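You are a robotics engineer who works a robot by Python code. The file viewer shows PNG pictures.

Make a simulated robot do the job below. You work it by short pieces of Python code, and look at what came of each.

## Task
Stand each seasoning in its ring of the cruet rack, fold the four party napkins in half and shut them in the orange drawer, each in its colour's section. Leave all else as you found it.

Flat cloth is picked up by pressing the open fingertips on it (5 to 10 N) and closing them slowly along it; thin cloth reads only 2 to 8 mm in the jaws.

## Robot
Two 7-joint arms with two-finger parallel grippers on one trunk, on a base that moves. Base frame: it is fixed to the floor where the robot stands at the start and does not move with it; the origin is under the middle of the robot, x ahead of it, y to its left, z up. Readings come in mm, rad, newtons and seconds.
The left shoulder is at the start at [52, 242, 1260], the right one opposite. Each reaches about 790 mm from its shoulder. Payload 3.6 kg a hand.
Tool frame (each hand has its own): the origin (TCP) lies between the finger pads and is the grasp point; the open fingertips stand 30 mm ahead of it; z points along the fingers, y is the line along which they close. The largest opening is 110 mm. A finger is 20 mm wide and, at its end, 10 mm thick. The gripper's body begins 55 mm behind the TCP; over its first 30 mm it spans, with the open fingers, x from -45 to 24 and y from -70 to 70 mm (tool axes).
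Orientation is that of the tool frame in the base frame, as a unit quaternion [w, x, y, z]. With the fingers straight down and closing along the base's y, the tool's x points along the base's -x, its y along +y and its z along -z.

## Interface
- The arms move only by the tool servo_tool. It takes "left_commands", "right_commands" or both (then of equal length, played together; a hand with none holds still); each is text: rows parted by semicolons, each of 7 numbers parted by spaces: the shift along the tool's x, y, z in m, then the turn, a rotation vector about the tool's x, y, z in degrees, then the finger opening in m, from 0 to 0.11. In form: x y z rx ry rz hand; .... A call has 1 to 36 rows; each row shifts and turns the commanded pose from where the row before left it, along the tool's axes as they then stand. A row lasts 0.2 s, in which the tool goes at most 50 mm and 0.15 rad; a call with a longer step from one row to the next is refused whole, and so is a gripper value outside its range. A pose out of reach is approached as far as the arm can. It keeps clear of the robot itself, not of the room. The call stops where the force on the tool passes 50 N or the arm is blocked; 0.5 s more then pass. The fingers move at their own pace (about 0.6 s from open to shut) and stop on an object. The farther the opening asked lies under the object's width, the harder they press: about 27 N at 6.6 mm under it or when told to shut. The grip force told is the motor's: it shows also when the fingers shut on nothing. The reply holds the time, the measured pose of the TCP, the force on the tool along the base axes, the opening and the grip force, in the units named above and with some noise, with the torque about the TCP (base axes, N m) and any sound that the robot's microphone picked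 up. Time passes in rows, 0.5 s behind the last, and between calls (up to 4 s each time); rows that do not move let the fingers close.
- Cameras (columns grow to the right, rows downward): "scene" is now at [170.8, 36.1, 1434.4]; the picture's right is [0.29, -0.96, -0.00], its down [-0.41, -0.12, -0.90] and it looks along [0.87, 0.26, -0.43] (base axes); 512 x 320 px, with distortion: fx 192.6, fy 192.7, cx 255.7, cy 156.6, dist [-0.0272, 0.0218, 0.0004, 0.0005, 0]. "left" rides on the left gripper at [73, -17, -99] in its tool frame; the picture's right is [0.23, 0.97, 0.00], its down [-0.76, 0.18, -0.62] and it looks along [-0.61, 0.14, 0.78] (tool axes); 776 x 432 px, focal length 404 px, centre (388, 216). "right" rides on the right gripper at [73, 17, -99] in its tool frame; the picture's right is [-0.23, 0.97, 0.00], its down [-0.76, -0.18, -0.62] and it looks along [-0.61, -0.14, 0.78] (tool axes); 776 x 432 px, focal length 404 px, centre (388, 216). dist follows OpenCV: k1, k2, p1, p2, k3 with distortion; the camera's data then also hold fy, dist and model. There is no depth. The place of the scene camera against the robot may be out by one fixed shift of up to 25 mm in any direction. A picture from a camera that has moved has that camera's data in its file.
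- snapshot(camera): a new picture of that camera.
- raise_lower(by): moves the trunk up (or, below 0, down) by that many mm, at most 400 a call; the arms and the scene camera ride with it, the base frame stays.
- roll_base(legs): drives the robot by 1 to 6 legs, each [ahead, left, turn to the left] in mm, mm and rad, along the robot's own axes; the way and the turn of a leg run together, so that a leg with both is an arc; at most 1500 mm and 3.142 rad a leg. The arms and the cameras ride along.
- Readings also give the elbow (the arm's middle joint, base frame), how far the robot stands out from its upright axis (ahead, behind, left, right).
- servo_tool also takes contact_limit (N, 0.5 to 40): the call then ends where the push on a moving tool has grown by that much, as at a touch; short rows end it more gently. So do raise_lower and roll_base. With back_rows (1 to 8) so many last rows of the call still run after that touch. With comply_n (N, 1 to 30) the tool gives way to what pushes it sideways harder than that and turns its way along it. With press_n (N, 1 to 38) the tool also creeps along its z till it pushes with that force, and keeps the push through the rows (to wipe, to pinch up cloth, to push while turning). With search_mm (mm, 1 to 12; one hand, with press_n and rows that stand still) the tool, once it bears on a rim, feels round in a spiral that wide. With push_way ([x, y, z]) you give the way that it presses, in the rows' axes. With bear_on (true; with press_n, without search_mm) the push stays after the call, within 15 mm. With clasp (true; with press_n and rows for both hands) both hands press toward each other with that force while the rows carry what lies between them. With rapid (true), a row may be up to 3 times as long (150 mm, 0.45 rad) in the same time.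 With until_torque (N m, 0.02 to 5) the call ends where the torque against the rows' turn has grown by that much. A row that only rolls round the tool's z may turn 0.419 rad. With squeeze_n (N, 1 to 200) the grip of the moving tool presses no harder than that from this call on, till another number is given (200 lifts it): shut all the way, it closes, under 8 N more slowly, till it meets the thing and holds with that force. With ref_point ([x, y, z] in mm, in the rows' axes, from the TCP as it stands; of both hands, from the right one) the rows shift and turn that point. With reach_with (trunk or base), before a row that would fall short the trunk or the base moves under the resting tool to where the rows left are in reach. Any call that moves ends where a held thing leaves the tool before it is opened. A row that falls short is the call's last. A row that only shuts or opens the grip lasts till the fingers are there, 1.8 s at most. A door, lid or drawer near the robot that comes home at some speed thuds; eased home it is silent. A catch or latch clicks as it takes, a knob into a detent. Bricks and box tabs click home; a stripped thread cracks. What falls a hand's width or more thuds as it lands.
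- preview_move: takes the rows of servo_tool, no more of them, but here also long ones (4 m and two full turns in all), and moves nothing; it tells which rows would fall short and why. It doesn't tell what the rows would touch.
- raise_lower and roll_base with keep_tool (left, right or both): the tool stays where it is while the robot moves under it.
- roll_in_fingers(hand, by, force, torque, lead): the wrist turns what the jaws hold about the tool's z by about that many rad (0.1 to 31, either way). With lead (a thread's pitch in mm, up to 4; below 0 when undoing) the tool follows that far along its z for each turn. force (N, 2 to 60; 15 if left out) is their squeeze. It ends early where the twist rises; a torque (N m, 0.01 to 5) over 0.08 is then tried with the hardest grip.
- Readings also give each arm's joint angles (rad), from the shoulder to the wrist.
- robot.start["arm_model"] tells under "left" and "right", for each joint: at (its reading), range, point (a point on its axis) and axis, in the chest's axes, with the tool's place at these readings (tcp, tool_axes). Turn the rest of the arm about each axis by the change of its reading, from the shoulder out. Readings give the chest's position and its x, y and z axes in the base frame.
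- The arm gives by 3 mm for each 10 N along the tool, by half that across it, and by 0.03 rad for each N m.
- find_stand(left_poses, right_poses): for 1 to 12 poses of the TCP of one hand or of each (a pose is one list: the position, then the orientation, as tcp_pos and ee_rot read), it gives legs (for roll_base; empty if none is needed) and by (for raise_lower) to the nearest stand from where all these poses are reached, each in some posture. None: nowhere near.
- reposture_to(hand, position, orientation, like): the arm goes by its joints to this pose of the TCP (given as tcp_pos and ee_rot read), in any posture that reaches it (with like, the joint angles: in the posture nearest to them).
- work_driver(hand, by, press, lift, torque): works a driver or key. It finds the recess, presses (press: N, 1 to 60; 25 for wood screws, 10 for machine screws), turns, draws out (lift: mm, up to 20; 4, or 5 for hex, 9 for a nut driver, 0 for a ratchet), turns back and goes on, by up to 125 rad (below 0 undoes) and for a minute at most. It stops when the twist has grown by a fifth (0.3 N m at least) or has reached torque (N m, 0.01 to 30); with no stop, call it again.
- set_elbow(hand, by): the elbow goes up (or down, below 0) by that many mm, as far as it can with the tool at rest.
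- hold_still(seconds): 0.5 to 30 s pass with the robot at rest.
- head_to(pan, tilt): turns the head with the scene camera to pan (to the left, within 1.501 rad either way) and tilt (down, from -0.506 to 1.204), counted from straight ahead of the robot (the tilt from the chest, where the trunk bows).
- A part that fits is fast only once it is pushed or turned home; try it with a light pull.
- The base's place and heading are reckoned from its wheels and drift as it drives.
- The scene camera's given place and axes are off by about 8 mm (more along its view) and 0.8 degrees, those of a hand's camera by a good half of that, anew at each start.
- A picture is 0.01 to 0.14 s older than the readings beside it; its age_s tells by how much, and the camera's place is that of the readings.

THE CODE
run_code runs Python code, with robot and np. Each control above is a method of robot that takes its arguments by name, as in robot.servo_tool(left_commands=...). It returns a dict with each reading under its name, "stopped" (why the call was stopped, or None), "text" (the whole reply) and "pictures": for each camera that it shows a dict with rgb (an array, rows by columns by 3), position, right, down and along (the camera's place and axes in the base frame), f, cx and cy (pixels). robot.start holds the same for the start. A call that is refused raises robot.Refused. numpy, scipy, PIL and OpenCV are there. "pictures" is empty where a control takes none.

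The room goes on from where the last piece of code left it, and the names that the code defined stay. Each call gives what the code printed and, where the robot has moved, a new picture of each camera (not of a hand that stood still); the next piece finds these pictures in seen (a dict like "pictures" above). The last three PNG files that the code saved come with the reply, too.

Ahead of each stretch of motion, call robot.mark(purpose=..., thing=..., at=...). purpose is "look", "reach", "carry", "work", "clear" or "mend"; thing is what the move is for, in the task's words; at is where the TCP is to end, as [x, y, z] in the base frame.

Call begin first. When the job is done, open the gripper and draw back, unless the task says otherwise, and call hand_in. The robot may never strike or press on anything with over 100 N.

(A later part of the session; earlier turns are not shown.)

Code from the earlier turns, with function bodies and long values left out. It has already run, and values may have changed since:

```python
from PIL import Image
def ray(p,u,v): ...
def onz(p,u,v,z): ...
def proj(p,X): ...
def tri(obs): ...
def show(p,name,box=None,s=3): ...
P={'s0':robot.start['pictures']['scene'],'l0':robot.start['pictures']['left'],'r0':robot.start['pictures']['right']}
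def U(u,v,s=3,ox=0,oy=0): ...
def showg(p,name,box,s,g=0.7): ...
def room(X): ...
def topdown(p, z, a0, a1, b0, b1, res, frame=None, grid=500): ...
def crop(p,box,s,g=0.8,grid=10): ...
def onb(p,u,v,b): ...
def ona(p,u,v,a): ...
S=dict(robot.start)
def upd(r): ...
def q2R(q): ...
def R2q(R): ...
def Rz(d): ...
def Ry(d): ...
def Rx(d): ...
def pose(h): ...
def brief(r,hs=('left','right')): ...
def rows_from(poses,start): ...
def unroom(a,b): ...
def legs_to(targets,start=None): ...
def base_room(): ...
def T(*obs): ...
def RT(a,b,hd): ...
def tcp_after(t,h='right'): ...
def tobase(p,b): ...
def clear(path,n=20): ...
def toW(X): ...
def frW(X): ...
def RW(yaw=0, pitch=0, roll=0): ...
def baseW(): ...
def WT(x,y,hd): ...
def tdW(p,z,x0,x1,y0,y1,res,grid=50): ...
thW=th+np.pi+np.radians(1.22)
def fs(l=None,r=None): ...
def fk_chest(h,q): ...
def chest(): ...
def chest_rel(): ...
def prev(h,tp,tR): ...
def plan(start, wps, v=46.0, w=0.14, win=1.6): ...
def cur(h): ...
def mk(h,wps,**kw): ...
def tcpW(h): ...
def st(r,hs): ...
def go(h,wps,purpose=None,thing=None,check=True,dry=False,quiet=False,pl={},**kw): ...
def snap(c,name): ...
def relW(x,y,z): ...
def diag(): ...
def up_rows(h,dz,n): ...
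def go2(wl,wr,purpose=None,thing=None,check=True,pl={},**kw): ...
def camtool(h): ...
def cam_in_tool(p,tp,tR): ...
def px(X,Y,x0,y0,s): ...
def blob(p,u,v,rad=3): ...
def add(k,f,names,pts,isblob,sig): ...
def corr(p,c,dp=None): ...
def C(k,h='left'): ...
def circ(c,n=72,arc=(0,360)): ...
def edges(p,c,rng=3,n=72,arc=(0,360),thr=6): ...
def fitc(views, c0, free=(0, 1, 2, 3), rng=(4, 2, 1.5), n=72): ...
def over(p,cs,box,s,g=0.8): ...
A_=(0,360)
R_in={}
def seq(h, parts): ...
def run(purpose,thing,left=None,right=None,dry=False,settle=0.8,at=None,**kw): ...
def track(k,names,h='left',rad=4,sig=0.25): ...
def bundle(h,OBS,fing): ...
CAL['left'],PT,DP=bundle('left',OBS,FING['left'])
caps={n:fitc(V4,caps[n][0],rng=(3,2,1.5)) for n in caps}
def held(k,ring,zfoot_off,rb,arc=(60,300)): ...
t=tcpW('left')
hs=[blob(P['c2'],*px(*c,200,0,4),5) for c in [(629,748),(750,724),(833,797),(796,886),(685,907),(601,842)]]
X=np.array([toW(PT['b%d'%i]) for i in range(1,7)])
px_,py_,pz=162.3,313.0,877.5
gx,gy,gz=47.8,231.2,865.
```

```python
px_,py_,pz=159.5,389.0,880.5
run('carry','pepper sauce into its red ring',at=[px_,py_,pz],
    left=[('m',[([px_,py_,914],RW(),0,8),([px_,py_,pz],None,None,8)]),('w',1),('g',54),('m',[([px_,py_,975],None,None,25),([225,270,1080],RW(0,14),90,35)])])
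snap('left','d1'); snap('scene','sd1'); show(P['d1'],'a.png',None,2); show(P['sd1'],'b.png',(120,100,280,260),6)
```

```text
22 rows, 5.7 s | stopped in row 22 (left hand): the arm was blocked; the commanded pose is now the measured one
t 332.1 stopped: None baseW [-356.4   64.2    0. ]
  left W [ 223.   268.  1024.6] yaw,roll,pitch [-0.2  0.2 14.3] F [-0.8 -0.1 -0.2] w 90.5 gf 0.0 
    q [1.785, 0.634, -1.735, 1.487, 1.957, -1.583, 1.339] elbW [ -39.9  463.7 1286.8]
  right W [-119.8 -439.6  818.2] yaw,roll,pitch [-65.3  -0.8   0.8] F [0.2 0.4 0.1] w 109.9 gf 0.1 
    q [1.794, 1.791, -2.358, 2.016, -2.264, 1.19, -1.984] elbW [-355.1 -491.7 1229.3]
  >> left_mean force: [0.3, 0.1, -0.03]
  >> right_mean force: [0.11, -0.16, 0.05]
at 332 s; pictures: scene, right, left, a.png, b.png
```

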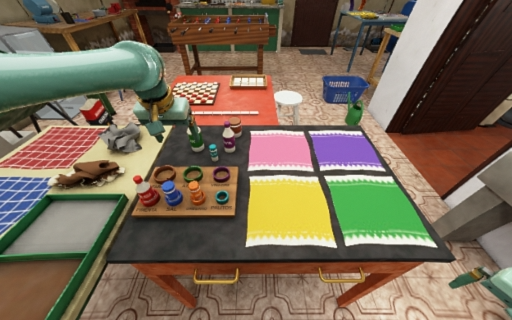

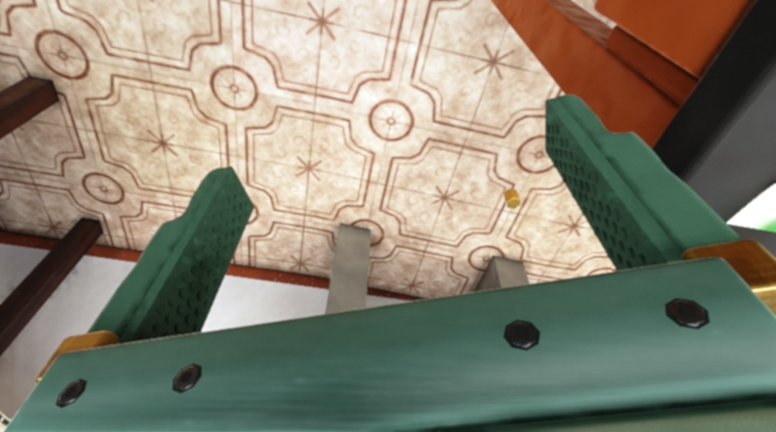

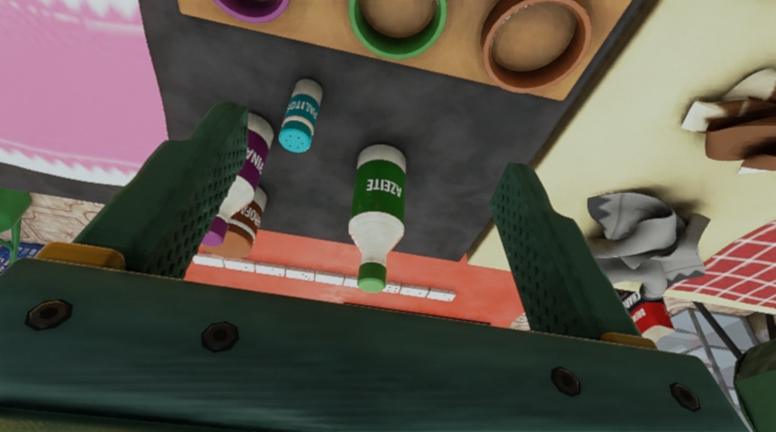

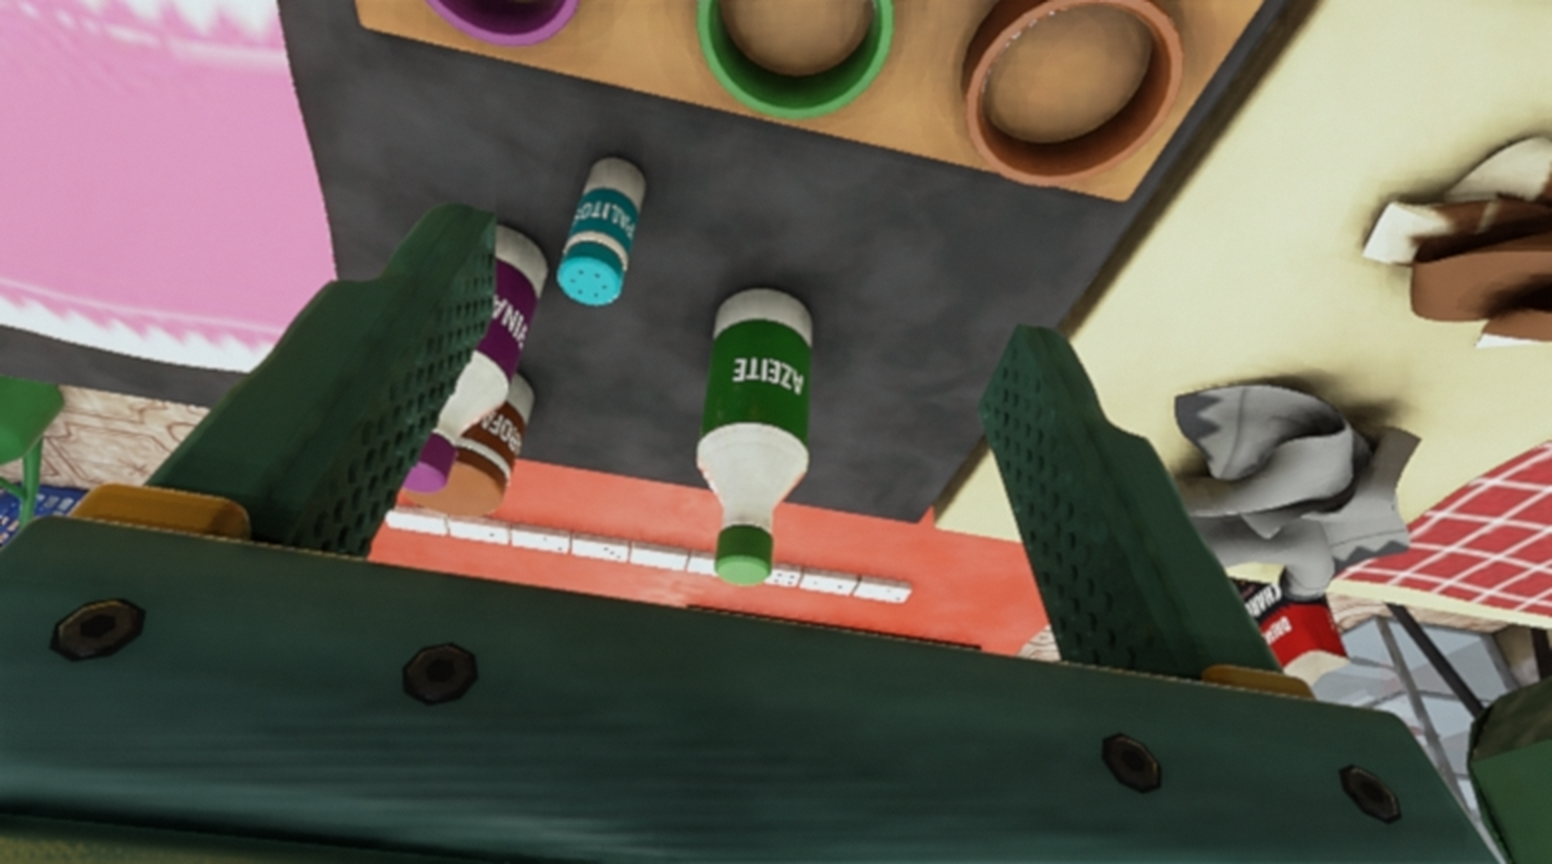

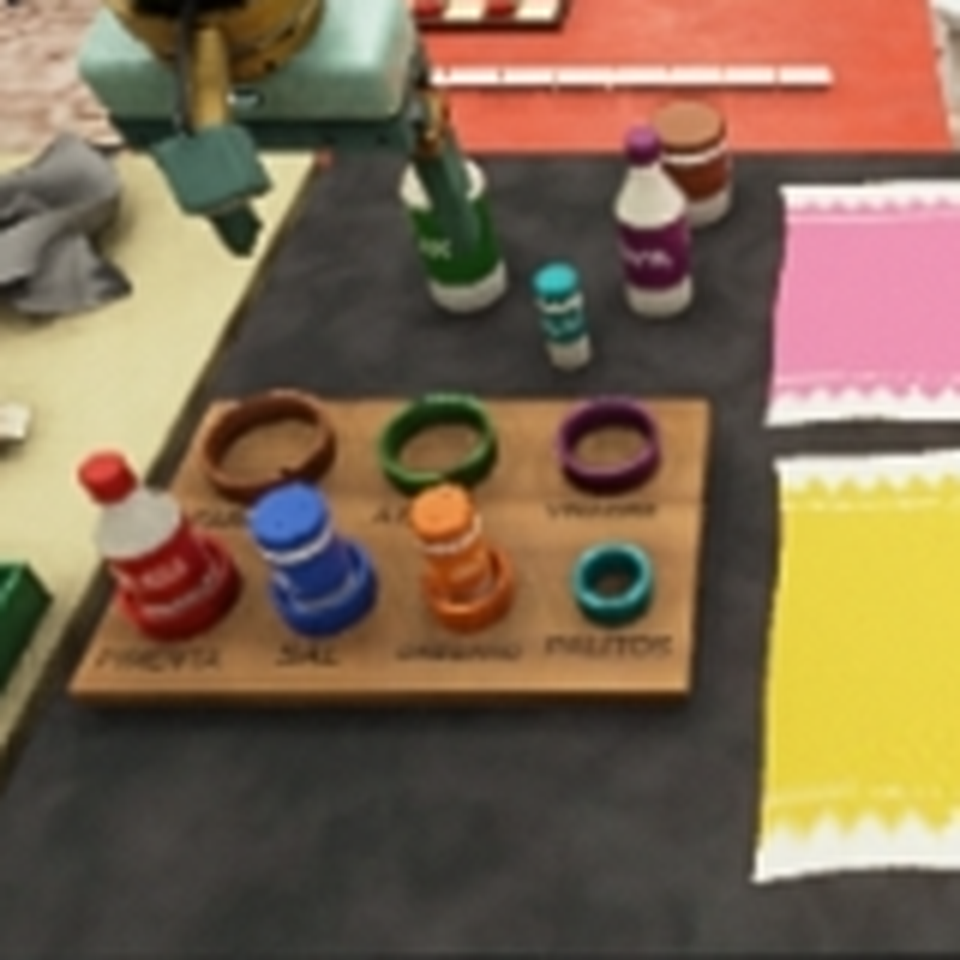

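```python
def gw(k,u,v,z): return toW(onz(C(k),u,v,z))
print(gw('c2',125,177,828),gw('c3',165,185,828),gw('d1',537,45,828))
R_in['purple']=fitc([(C('c2'),A_),(C('c1'),(200,360))],[*gw('c2',126,180,828)[:2],828,24],rng=(6,3,1.5)); 
R_in['green']=fitc([(C('c3'),A_),(C('d1'),(-80,80))],[*gw('c3',165,187,828)[:2],828,28],rng=(6,3,1.5))
R_in['brown']=fitc([(C('d1'),A_),(C('c1'),A_)],[*gw('d1',537,45,828)[:2],828,33],rng=(6,3,1.5))
for n in('purple','green','brown'): print(n,R_in[n])
FT={}
for n,(u,v),rb,arc in[('teal',(308,79),12.5,(110,250)),('green',(382,144.5),R_in['green'][0][3]-3,(110,250)),('purple',(255,114),R_in['purple'][0][3]-3,(100,170))]:
    X=gw('d1',u,v,791.5); d=X[:2]-toW(C('d1')['position'])[:2]; d/=np.linalg.norm(d); FT[n]=fitc([(C('d1'),arc)],[*(X[:2]+d*rb),791.5,rb],free=(0,1),rng=(4,2,1.5),n=30); print(n,FT[n])
def topz(k,u,v,xy):
    o,d=ray(C(k),u,v); o=toW(o); d=Rz(-np.degrees(thW)).apply(d); s=np.dot(np.array(xy)-o[:2],d[:2])/np.dot(d[:2],d[:2]); return o+s*d
print('tops',topz('d1',294.5,139.5,FT['teal'][0][:2]),topz('d1',371.5,284.5,FT['green'][0][:2]),topz('d1',211,239,FT['purple'][0][:2]))
print('green shoulder',topz('d1',376,232,FT['green'][0][:2]))
p=P['sd1']
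for n,c in [('teal',(570,352)),('green',(468,290)),('purple',(660,298)),('brown',(698,203))]: print(n,toW(onz(p,*px(*c,120,100,6),790)))
X,e=tri([(C('d1'),233,243),(p,*px(690,125,120,100,6))]); print('brown top',toW(X),e)
X,e=tri([(C('d1'),211,239),(p,*px(642,137,120,100,6))]); print('purple top',toW(X),e)
Image.fromarray(over(C('d1'),[R_in[n][0] for n in('purple','green','brown')]+[v[0] for v in FT.values()],np.array((160,0,620,310)),3.3)).save('a.png')
```

```text
[250.9 180.3 828. ] [250.4 278.7 828. ] [253.4 376.8 828. ]
purple (array([255.8, 179.5, 827.6,  27. ]), 0.37, 119)
green (array([256.6, 277.5, 824.4,  30.3]), 0.34, 128)
brown (array([254. , 375.6, 827.5,  34.2]), 0.43, 109)
teal (array([359.5, 219.4, 791.5,  12.5]), 0.03, 30)
green (array([431. , 301.7, 791.5,  27.3]), 0.27, 30)
purple (array([421.6, 165. , 791.5,  24. ]), 0.12, 30)
tops [359.5 219.2 856.4] [431.1 301.6 935.7] [422.4 167.6 921.3]
green shoulder [431. 302. 881.]
teal [378.2 230.3 790. ]
green [444.  315.3 790. ]
purple [434.8 173.8 790. ]
brown [550.2 154.9 790. ]
brown top [551.6 156.1 852.5] [7.7, 7.7]
purple top [418.8 170.1 930.3] [5.9, 5.9]
at 332 s; pictures: a.png
```

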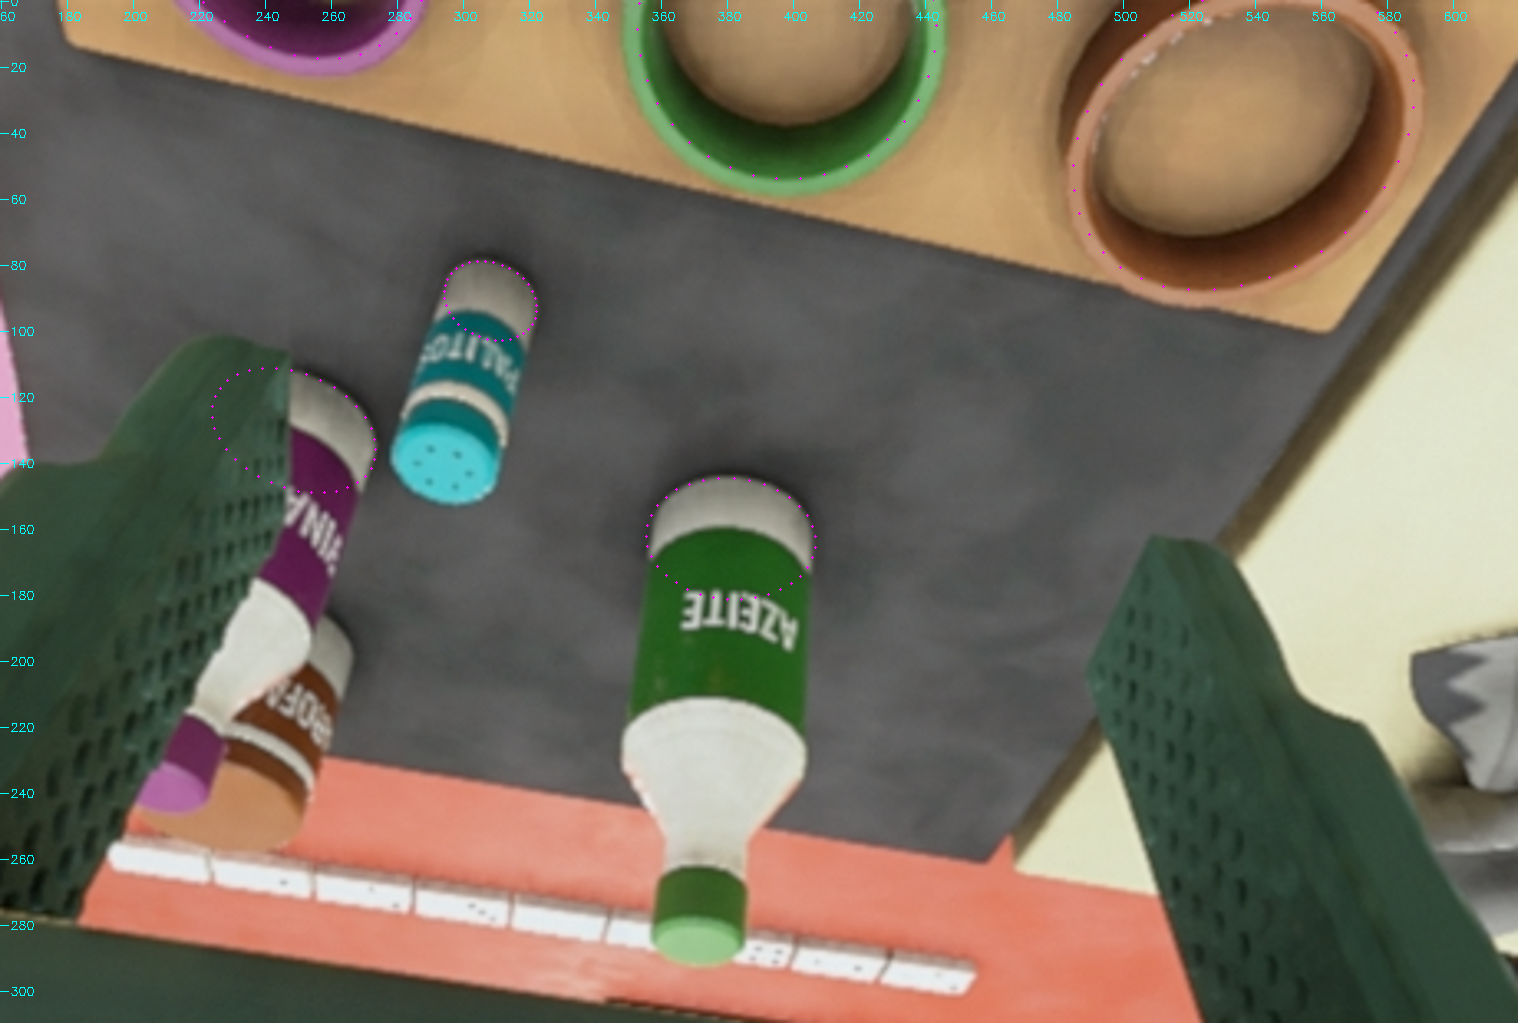

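```python
q=tobase(P['l9'],[2205.6,292.8,-2.517])
for n,c in [('st1',(305,200)),('st1',(446,220)),('st2',(311,280)),('st2',(434,290)),('st3',(322,298)),('st3',(424,308))]:
    o,d=ray(q,*c); d2=d[:2]/np.linalg.norm(d[:2]); s=-np.dot(o[:2],d2)/np.linalg.norm(d[:2]); print(n,'r',abs(o[0]*d2[1]-o[1]*d2[0]).round(0),'z',(o+s*d)[2].round(0))
tg=[WT(-255,30,-24)]
robot.mark(purpose='reach',thing='far seasonings',at=S['left_tcp_pos'])
r=upd(robot.roll_base(legs=legs_to(tg),keep_tool='left')); st(r,['left','right'])
r=upd(robot.hold_still(seconds=0.6)); st(r,['left']); diag(); snap('left','d2')
for n in('green','brown'): print(n,fitc([(C('d2'),A_ if n=='brown' else (-80,80))],R_in[n][0],free=(0,1),rng=(8,4,1.5)),R_in[n][0])
```

```text
st1 r 178.0 z 357.0
st1 r 157.0 z 405.0
st2 r 129.0 z 581.0
st2 r 111.0 z 594.0
st3 r 103.0 z 616.0
st3 r 89.0 z 632.0
t 339.8 stopped: None baseW [-257.1   26.4  -23.8]
  left W [ 219.4  268.9 1082.6] yaw,roll,pitch [ 0.   0.  14.5] F [ 0.5 -1.1 -0.5] w 90.5 gf 0.0 
    q [1.955, 1.653, -1.679, 2.199, 2.114, -1.941, 1.592] elbW [  20.6  514.9 1257.1]
  right W [-242.5 -529.9  876.9] yaw,roll,pitch [-89.4  -0.4   1. ] F [-0.8 -0.1 -0.7] w 109.9 gf 0.0 
    q [1.824, 1.834, -2.171, 2.176, -2.347, 1.51, -2.023] elbW [-481.8 -475.4 1234.3]
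t 340.4 stopped: None baseW [-257.2   26.4  -23.8]
  left W [ 219.5  268.6 1082.6] yaw,roll,pitch [ 0.   0.  14.5] F [-0.2 -1.   0.1] w 90.5 gf 0.0 
    q [1.955, 1.653, -1.679, 2.199, 2.114, -1.941, 1.592] elbW [  20.6  514.9 1257.1]
  >> left_mean force: [-0.03, 0.1, -0.15]
  >> right_mean force: [0.29, -0.16, 0.19]
left tcpW [ 219.5  268.6 1082.6] fk [ 218.9  268.3 1084.1] elbow read [  20.6  514.9 1257.1] fk [ -10.4  487.6 1217.8]
right tcpW [-242.6 -531.5  878.4] fk [-243.5 -530.6  878.7] elbow read [-483.1 -475.1 1233.1] fk [-514.7 -495.1 1163.5]
chest (array([  13.6,  -33.3, 1206.1]), np.float64(4.25525760090118), np.float64(-0.15173294562311146)) [-374.0, 389.0]
green (array([256. , 277. , 824.4,  30.3]), 0.19, 42) [256.6 277.5 824.4  30.3]
brown (array([253.2, 376. , 827.5,  34.2]), 0.42, 29) [254.  375.6 827.5  34.2]
at 340 s; pictures: scene, right, left
```

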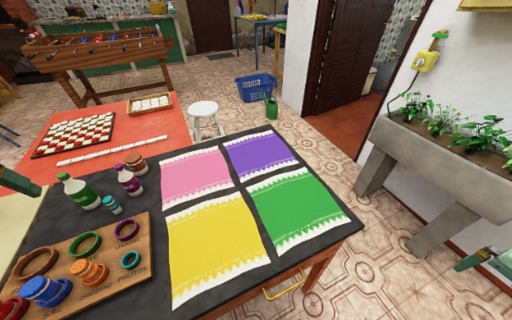

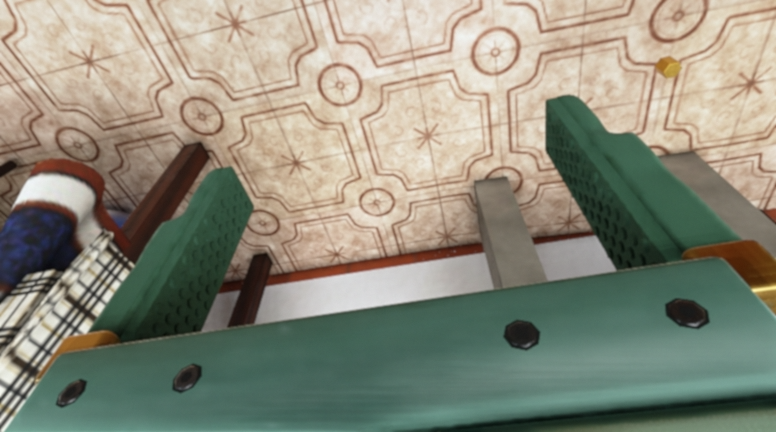

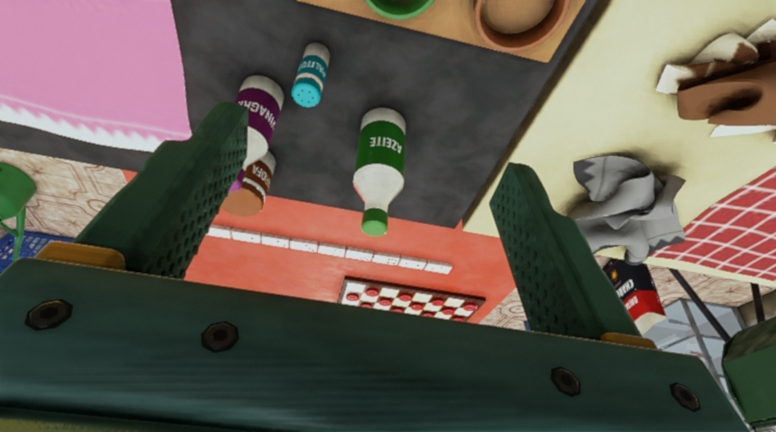

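```python
print(S['chest axes'])
r=run('reach','toothpicks (teal seasoning)',left=[('m',[([300,245,1050],RW(-15,7),70,35),([359.5,219.4,985],RW(-35),48,25)])],at=[359.5,219.4,985]); diag()
snap('left','b4'); show(P['b4'],'a.png',None,2)
```

```text
[[-0.9687, -0.237, -0.0742], [0.2356, -0.9715, 0.0269], [-0.0784, 0.0086, 0.9969]]
8 rows, 3.6 s | None
t 344.8 stopped: None baseW [-257.2   26.4  -23.8]
  left W [359.8 219.3 985.5] yaw,roll,pitch [-35.1  -0.3  -0. ] F [-0.6 -0.6  0.6] w 47.2 gf 0.1 
    q [1.702, 1.091, -1.792, 1.354, 2.175, -1.681, 0.567] elbW [ 152.   396.9 1258.9]
  right W [-242.6 -531.9  878.4] yaw,roll,pitch [-89.6  -0.2   1.1] F [ 0.5  0.5 -0.3] w 109.9 gf 0.0 
    q [1.824, 1.836, -2.169, 2.175, -2.347, 1.506, -2.023] elbW [-481.9 -472.3 1234.1]
  >> left_mean force: [0.04, -0.13, -0.19]
  >> right_mean force: [0.1, -0.15, -0.08]
left tcpW [359.8 219.3 985.5] fk [361.6 220.  986.8] elbow read [ 152.   396.9 1258.9] fk [ 121.1  375.2 1221.9]
right tcpW [-242.6 -531.9  878.4] fk [-242.4 -529.9  878.1] elbow read [-481.9 -472.3 1234.1] fk [-513.2 -494.8 1163.6]
chest (array([  14.2,  -32.5, 1206.2]), np.float64(4.232276279704285), np.float64(-0.15173294562311146)) [-374.0, 389.0]
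at 345 s; pictures: scene, left, a.png
```

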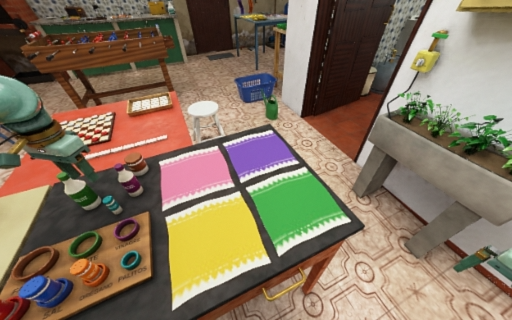

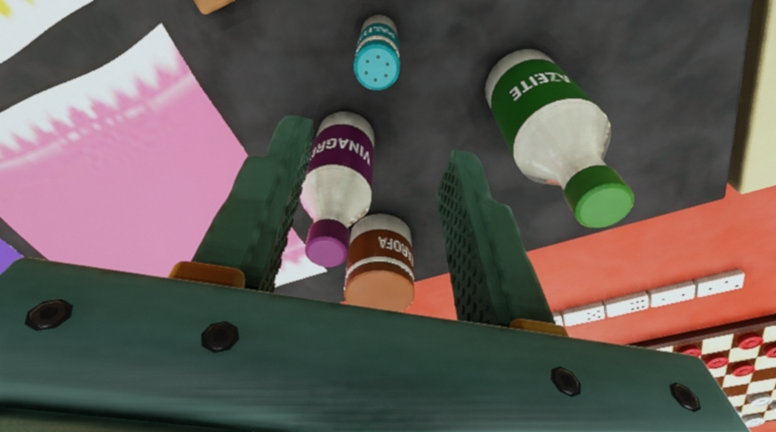

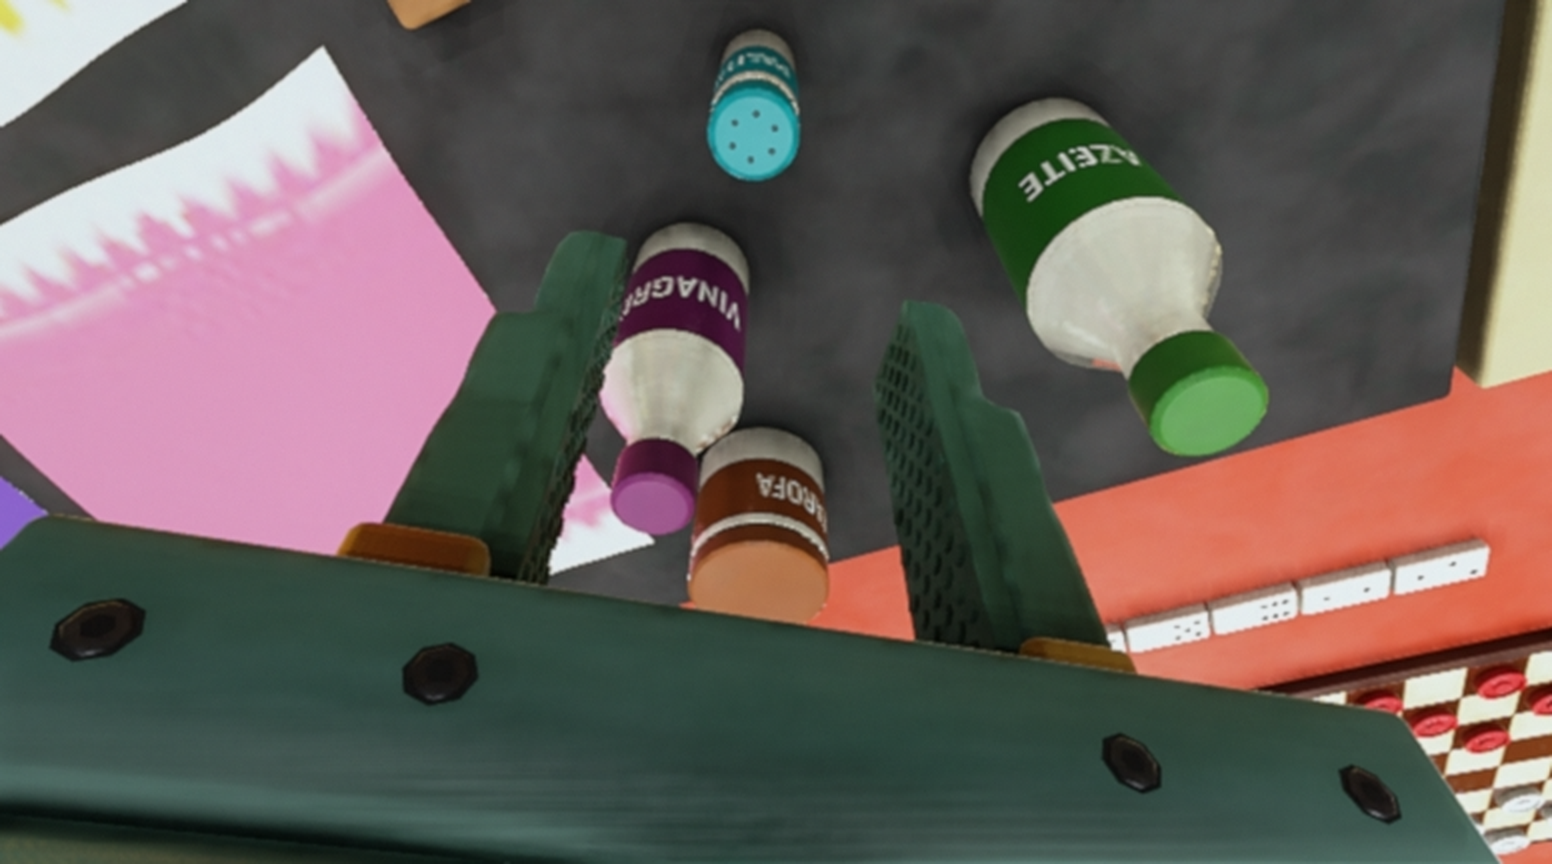

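```python
DROP=0.
V=[(C(k),A_) for k in('d1','d2','b4')]
for n,c0 in [('teal',[359.5,219.4,856,12.5]),('green',[431,301.7,935,12.5]),('purple',[422,166.5,921,11])]:
    one=fitc([(C('b4'),A_)],c0,free=(0,1,3),rng=(5,3,1.5)); caps[n]=fitc(V if n!='purple' else [V[0],V[2]],one[0],rng=(4,2,1.5)); print(n,one,caps[n])
X=gw('b4',381,214,791.5); d=X[:2]-toW(C('b4')['position'])[:2]; d/=np.linalg.norm(d)
FT['brown']=fitc([(C('b4'),(90,210))],[*(X[:2]+d*31),791.5,31],free=(0,1),rng=(4,2,1.5),n=30); print(FT['brown'])
print(topz('b4',379.5,291,FT['brown'][0][:2]))
caps['brown']=fitc([(C('b4'),(60,240)),(C('d2'),(-60,120))],[*FT['brown'][0][:2],860,31],rng=(5,3,1.5)); print(caps['brown'])
for n in('teal','green','purple'):
    print(n,'foot',fitc([(C('b4'),(90,220))],[*caps[n][0][:2],791,FT[n][0][3]],free=(2,3),rng=(4,2,1.5),n=30))
print('shoulders',topz('b4',562,141,caps['green'][0][:2]),topz('b4',336,196,caps['purple'][0][:2]))
Image.fromarray(over(C('b4'),[caps[n][0] for n in('teal','purple','green','brown')]+[v[0] for v in FT.values()],np.array((260,0,660,320)),3.3)).save('a.png')
```

```text
teal (array([360.1, 216.5, 856. ,  13.4]), 0.52, 70) (array([358.9, 219.3, 858. ,  12.5]), 0.24, 187)
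green (array([433.4, 299.1, 935. ,  12.7]), 0.23, 72) (array([434.1, 299.4, 934.3,  12.8]), 0.49, 180)
purple (array([422.9, 162. , 921. ,  11.3]), 0.13, 70) (array([423.2, 161.8, 920.6,  11.3]), 0.24, 102)
(array([529.9, 147.7, 791.5,  31. ]), 0.21, 30)
[530.3 148.7 856.4]
(array([504.8, 158.2, 876.7,  26.8]), 0.27, 138)
teal foot (array([358.9, 219.3, 809.8,  13.9]), 0.29, 19)
green foot (array([434.1, 299.4, 789.1,  28. ]), 0.3, 27)
purple foot (array([423.2, 161.8, 785.7,  21.9]), 0.26, 30)
shoulders [433.4 301.2 873.8] [423.5 162.3 868. ]
at 345 s; pictures: a.png
```

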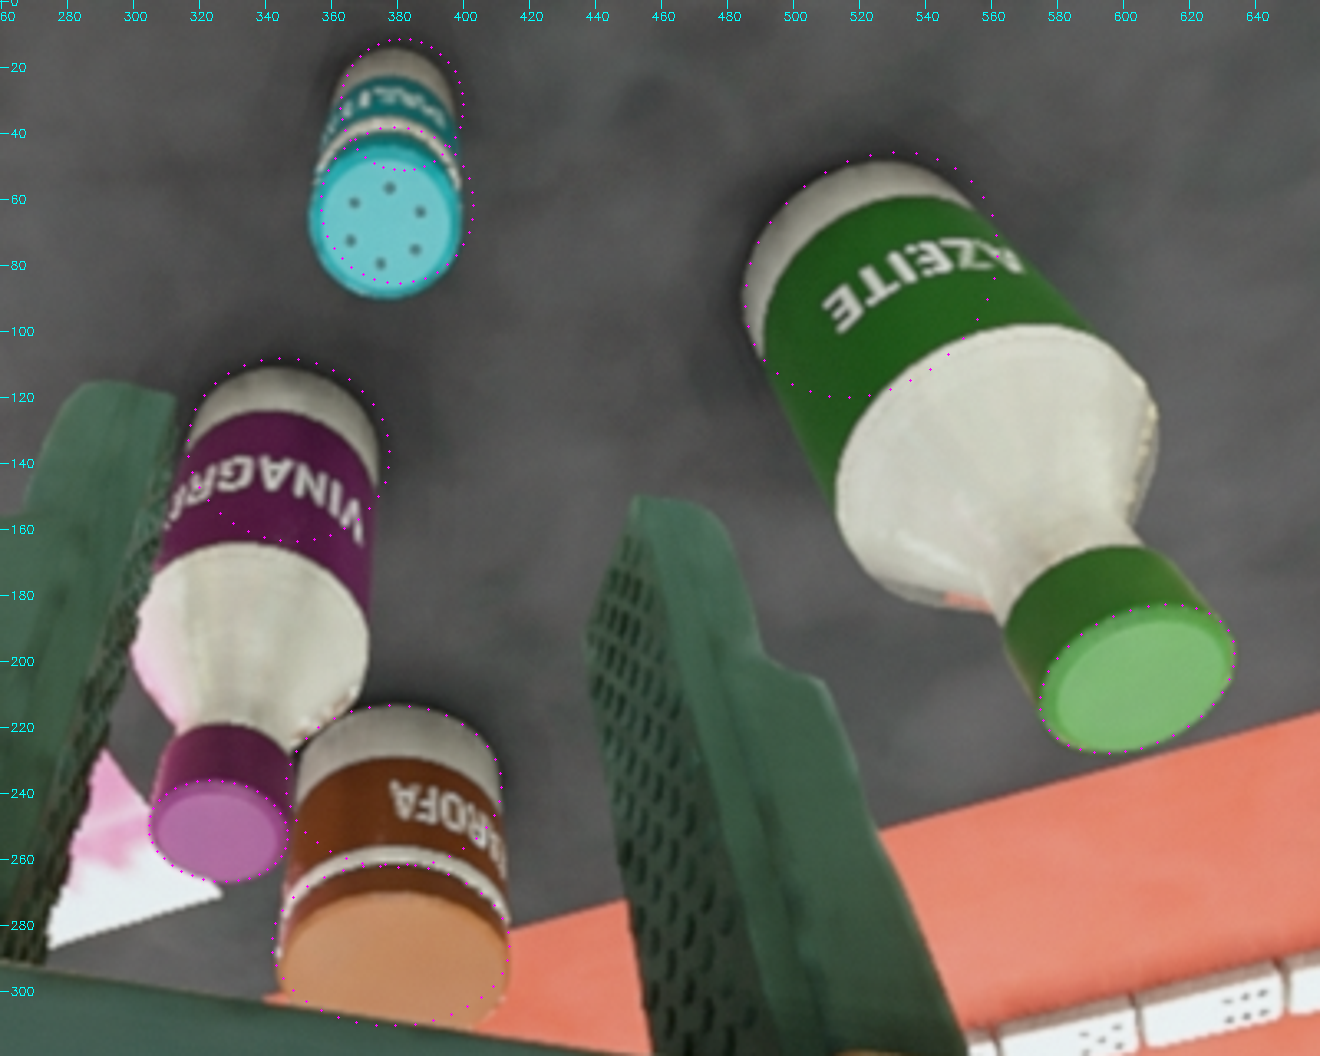

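```python
gx,gy,gz=360.2,216.8,860.
r=run('carry','toothpicks (teal seasoning)',
    left=[('m',[([gx,gy,905],RW(-35),44,28),([gx,gy,gz],None,None,14)]),('w',1),('g',0),('m',[([gx-3,gy+2,935],None,None,28),([250,180,945],RW(-25),None,38),([161.5,162,925],RW(-20),None,30)])],squeeze_n=20)
snap('left','c4')
tgt=held('c4',[161.2,162.5,827,15.6],68.7,12.5,arc=(40,280))
```

```text
21 rows, 6.0 s | None
t 351.6 stopped: None baseW [-257.2   26.4  -23.8]
  left W [164.  161.1 923.1] yaw,roll,pitch [-20.    0.6  -0. ] F [ 1.  -0.4  0.4] w 24.4 gf 16.4 
    q [1.656, 1.286, -1.941, 2.217, 1.801, -1.508, 1.471] elbW [ 112.8  448.4 1245.5]
  right W [-243.3 -529.9  877.7] yaw,roll,pitch [-89.8  -0.4   1.1] F [ 0.3 -0.4  0.4] w 109.9 gf 0.1 
    q [1.82, 1.843, -2.155, 2.182, -2.347, 1.52, -2.03] elbW [-485.3 -471.4 1232.2]
  >> left_mean force: [-0.13, -0.15, -0.02]
  >> right_mean force: [0.01, 0.06, -0.06]
tcp [164.  161.1 923.1] ring (array([161.6, 161.5, 827. ,  15.6]), 0.38, 68) foot (array([165.2, 163.8, 854.4,  12.5]), 0.21, 40)
target [160.4 158.8]
at 352 s; pictures: scene, left, a.png
```

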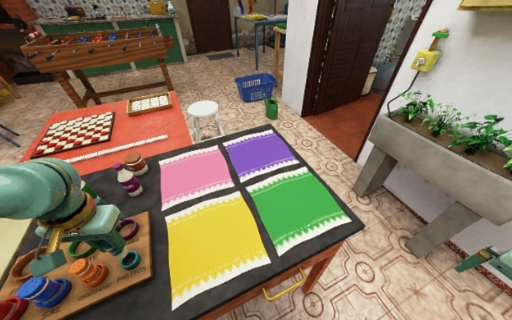

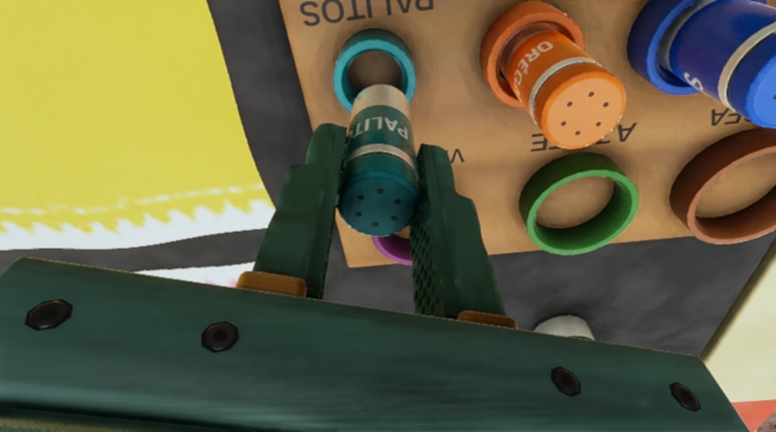

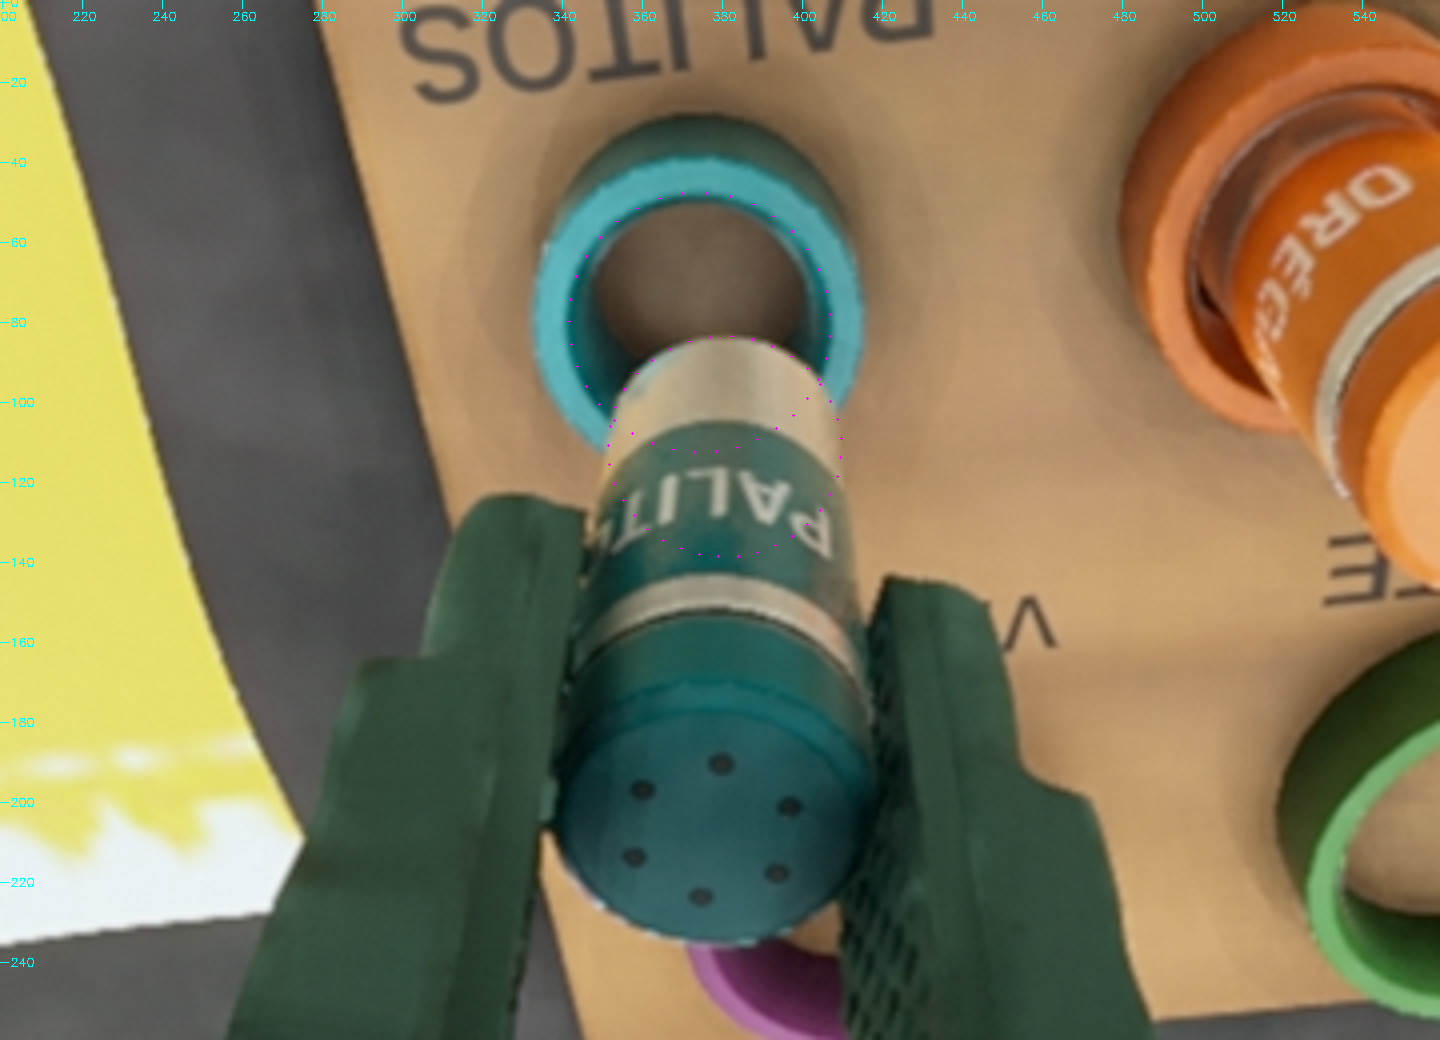

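```python
px_,py_,pz=160.5,159.0,876.
r=run('carry','toothpicks into their teal ring',at=[px_,py_,pz],
    left=[('m',[([px_,py_,908],None,0,7),([px_,py_,pz],None,None,8)]),('w',1),('g',42),('m',[([px_,py_,940],None,None,25),([330,160,985],RW(-20),66,42),([423,162,978],None,None,30)])])
snap('left','b5'); snap('scene','sb5'); show(P['b5'],'a.png',None,2); show(P['sb5'],'b.png',(0,150,200,320),5)
print(fitc([(C('b5'),A_)],caps['purple'][0],free=(0,1)),caps['purple'])
print(fitc([(C('b5'),A_),(C('b4'),A_)],caps['purple'][0]))
```

```text
22 rows, 5.2 s | None
t 357.6 stopped: None baseW [-257.2   26.4  -23.8]
  left W [420.4 162.9 978.4] yaw,roll,pitch [-19.9   0.   -0. ] F [ 0.3 -0.3 -0.6] w 65.4 gf 0.0 
    q [1.614, 0.782, -1.71, 0.915, 2.203, -1.71, 0.719] elbW [ 195.1  309.4 1247. ]
  right W [-243.2 -532.   878.2] yaw,roll,pitch [-89.6  -0.2   1.2] F [-0.1  0.8 -0.2] w 109.9 gf 0.0 
    q [1.826, 1.834, -2.175, 2.171, -2.347, 1.499, -2.019] elbW [-484.2 -476.  1233.5]
  >> left_mean force: [0.01, 0.04, -0.1]
  >> right_mean force: [0.27, -0.04, 0.03]
(array([422.9, 161.7, 920.6,  11.3]), 0.43, 66) (array([423.2, 161.8, 920.6,  11.3]), 0.24, 102)
(array([422.9, 161.9, 921. ,  11.3]), 0.25, 131)
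at 358 s; pictures: scene, left, a.png, b.png
```

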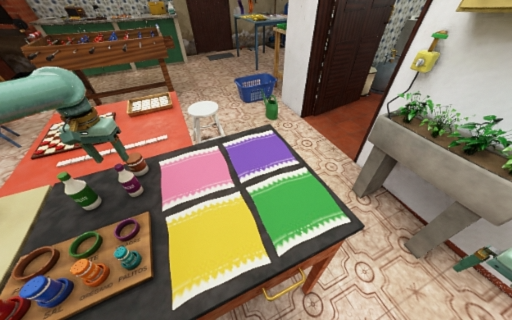

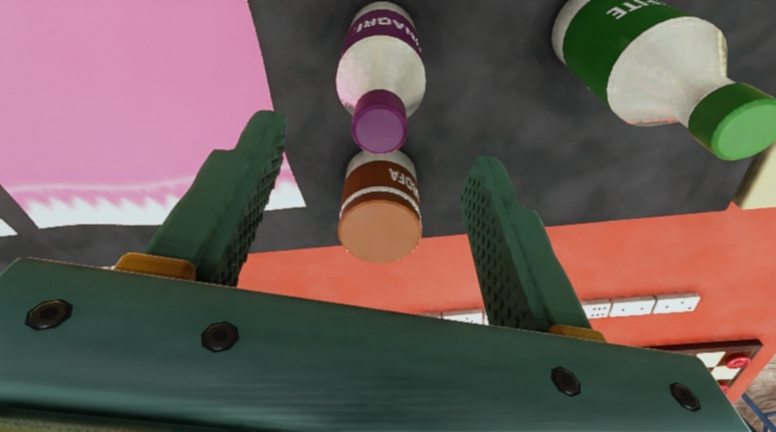

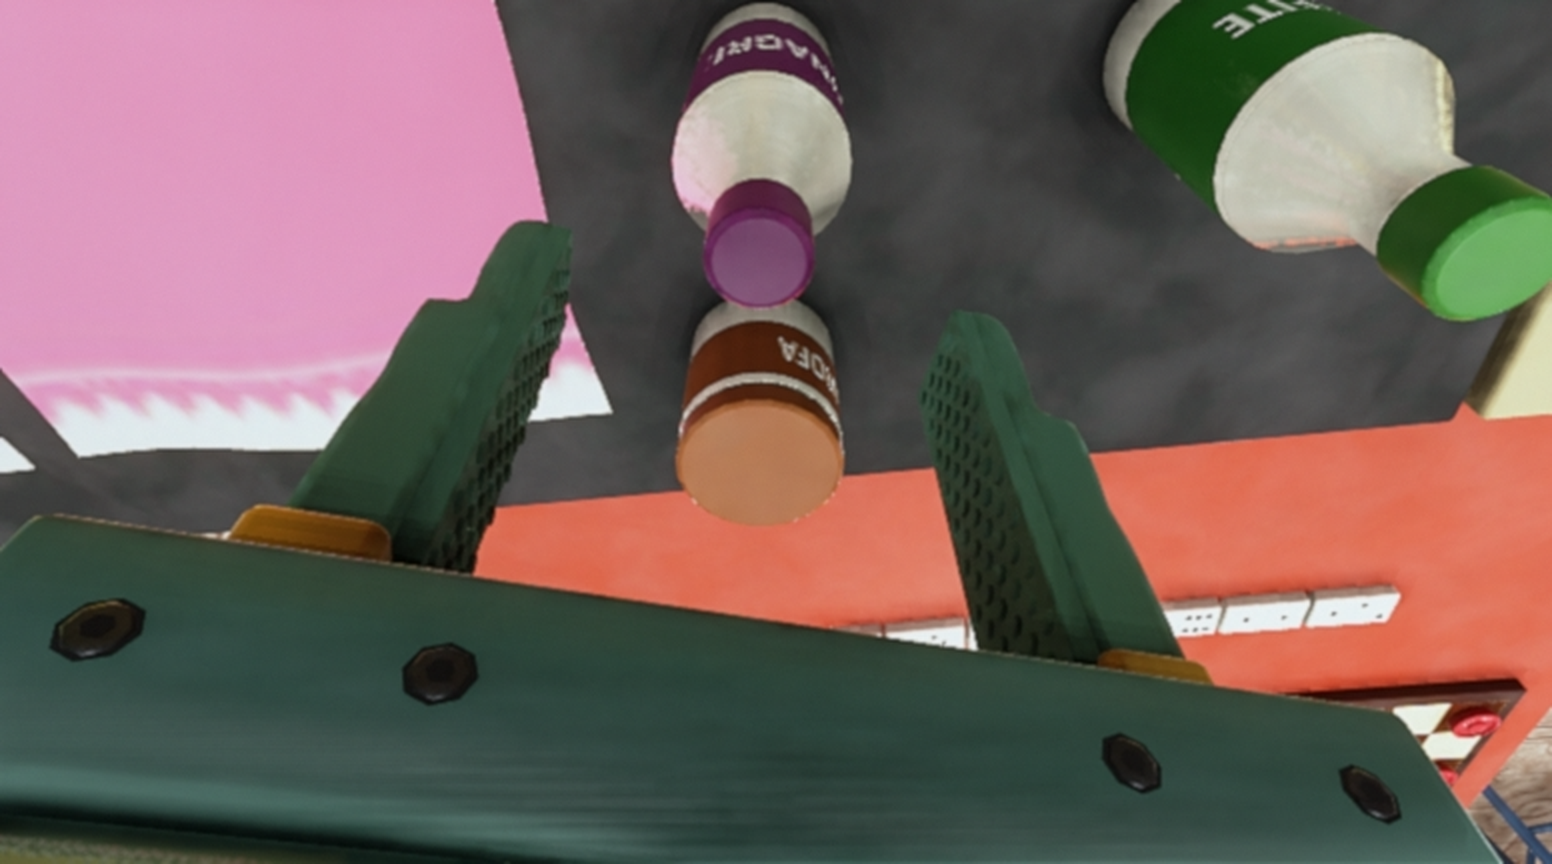

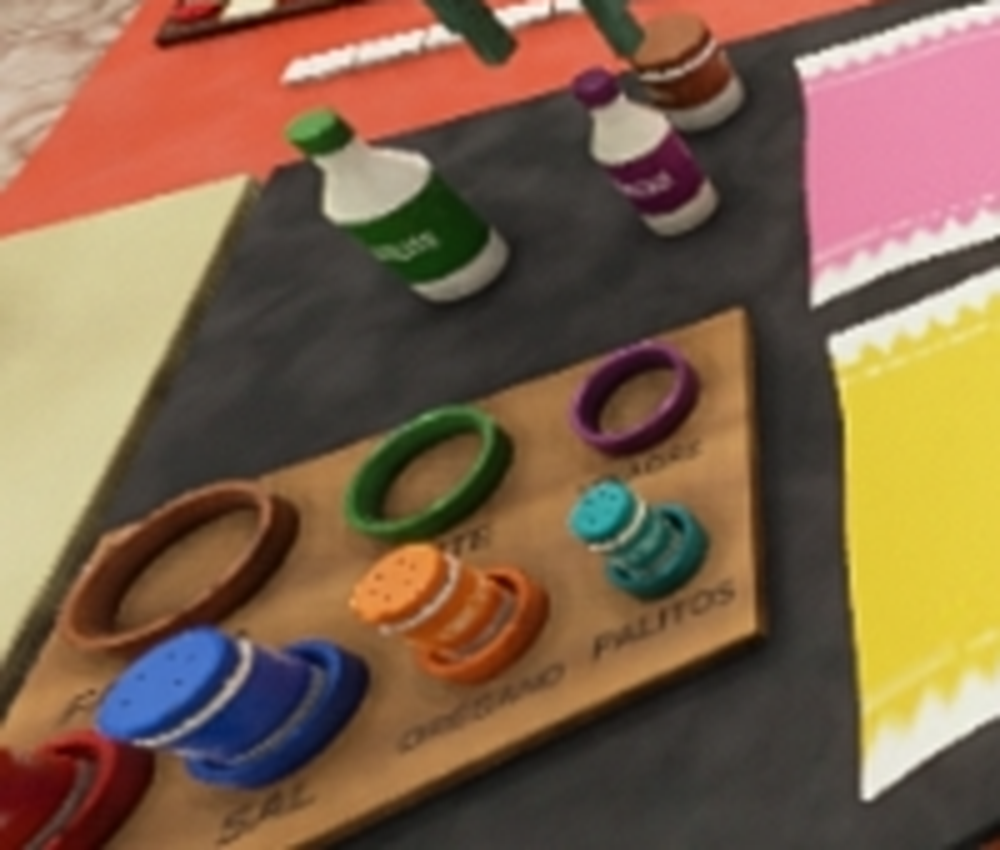

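```python
gx,gy,gz=422.6,161.8,877.
r=run('carry','vinegar (purple seasoning)',
    left=[('m',[([gx,gy,950],None,64,14),([gx,gy,gz],None,None,16)]),('w',1),('g',0),('m',[([gx-2,gy,935],None,None,25),([255,178.5,942],RW(-20),None,32)])],squeeze_n=22)
snap('left','c5')
print(fitc([(C('c5'),(30,290))],R_in['purple'][0],free=(0,1,3),rng=(6,3,1.5)))
tgt=held('c5',R_in['purple'][0],85.7,S['left_grip_width']/2+0.2,arc=(40,280))
caps['brown']=fitc([(C('b5'),A_),(C('b4'),(60,240))],[530,148,857,31],rng=(5,3,1.5)); print(caps['brown'])
```

```text
21 rows, 6.1 s | None
t 364.5 stopped: None baseW [-257.2   26.4  -23.8]
  left W [257.  179.9 941.5] yaw,roll,pitch [-20.   -0.4   0.4] F [-0.1  1.1 -2.7] w 44.4 gf 21.6 
    q [1.656, 1.23, -1.854, 1.862, 1.969, -1.529, 1.152] elbW [ 124.6  429.8 1251.4]
  right W [-242.2 -531.4  877. ] yaw,roll,pitch [-89.6  -0.2   1.1] F [0.1 0.3 0.6] w 109.9 gf 0.2 
    q [1.824, 1.838, -2.168, 2.176, -2.347, 1.508, -2.023] elbW [-481.2 -474.5 1230.7]
  >> left_mean force: [-0.23, 0.16, -2.05]
  >> right_mean force: [0.16, 0.09, -0.16]
(array([253.6, 178.4, 827.6,  26.1]), 0.45, 36)
tcp [257.  179.9 941.5] ring (array([255.8, 178.7, 827.6,  27. ]), 0.71, 29) foot (array([256.8, 180.9, 855.8,  22.4]), 0.03, 39)
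target [256.  177.7]
(array([534.2, 146.9, 850.9,  33. ]), 0.54, 104)
at 365 s; pictures: scene, left, a.png
```

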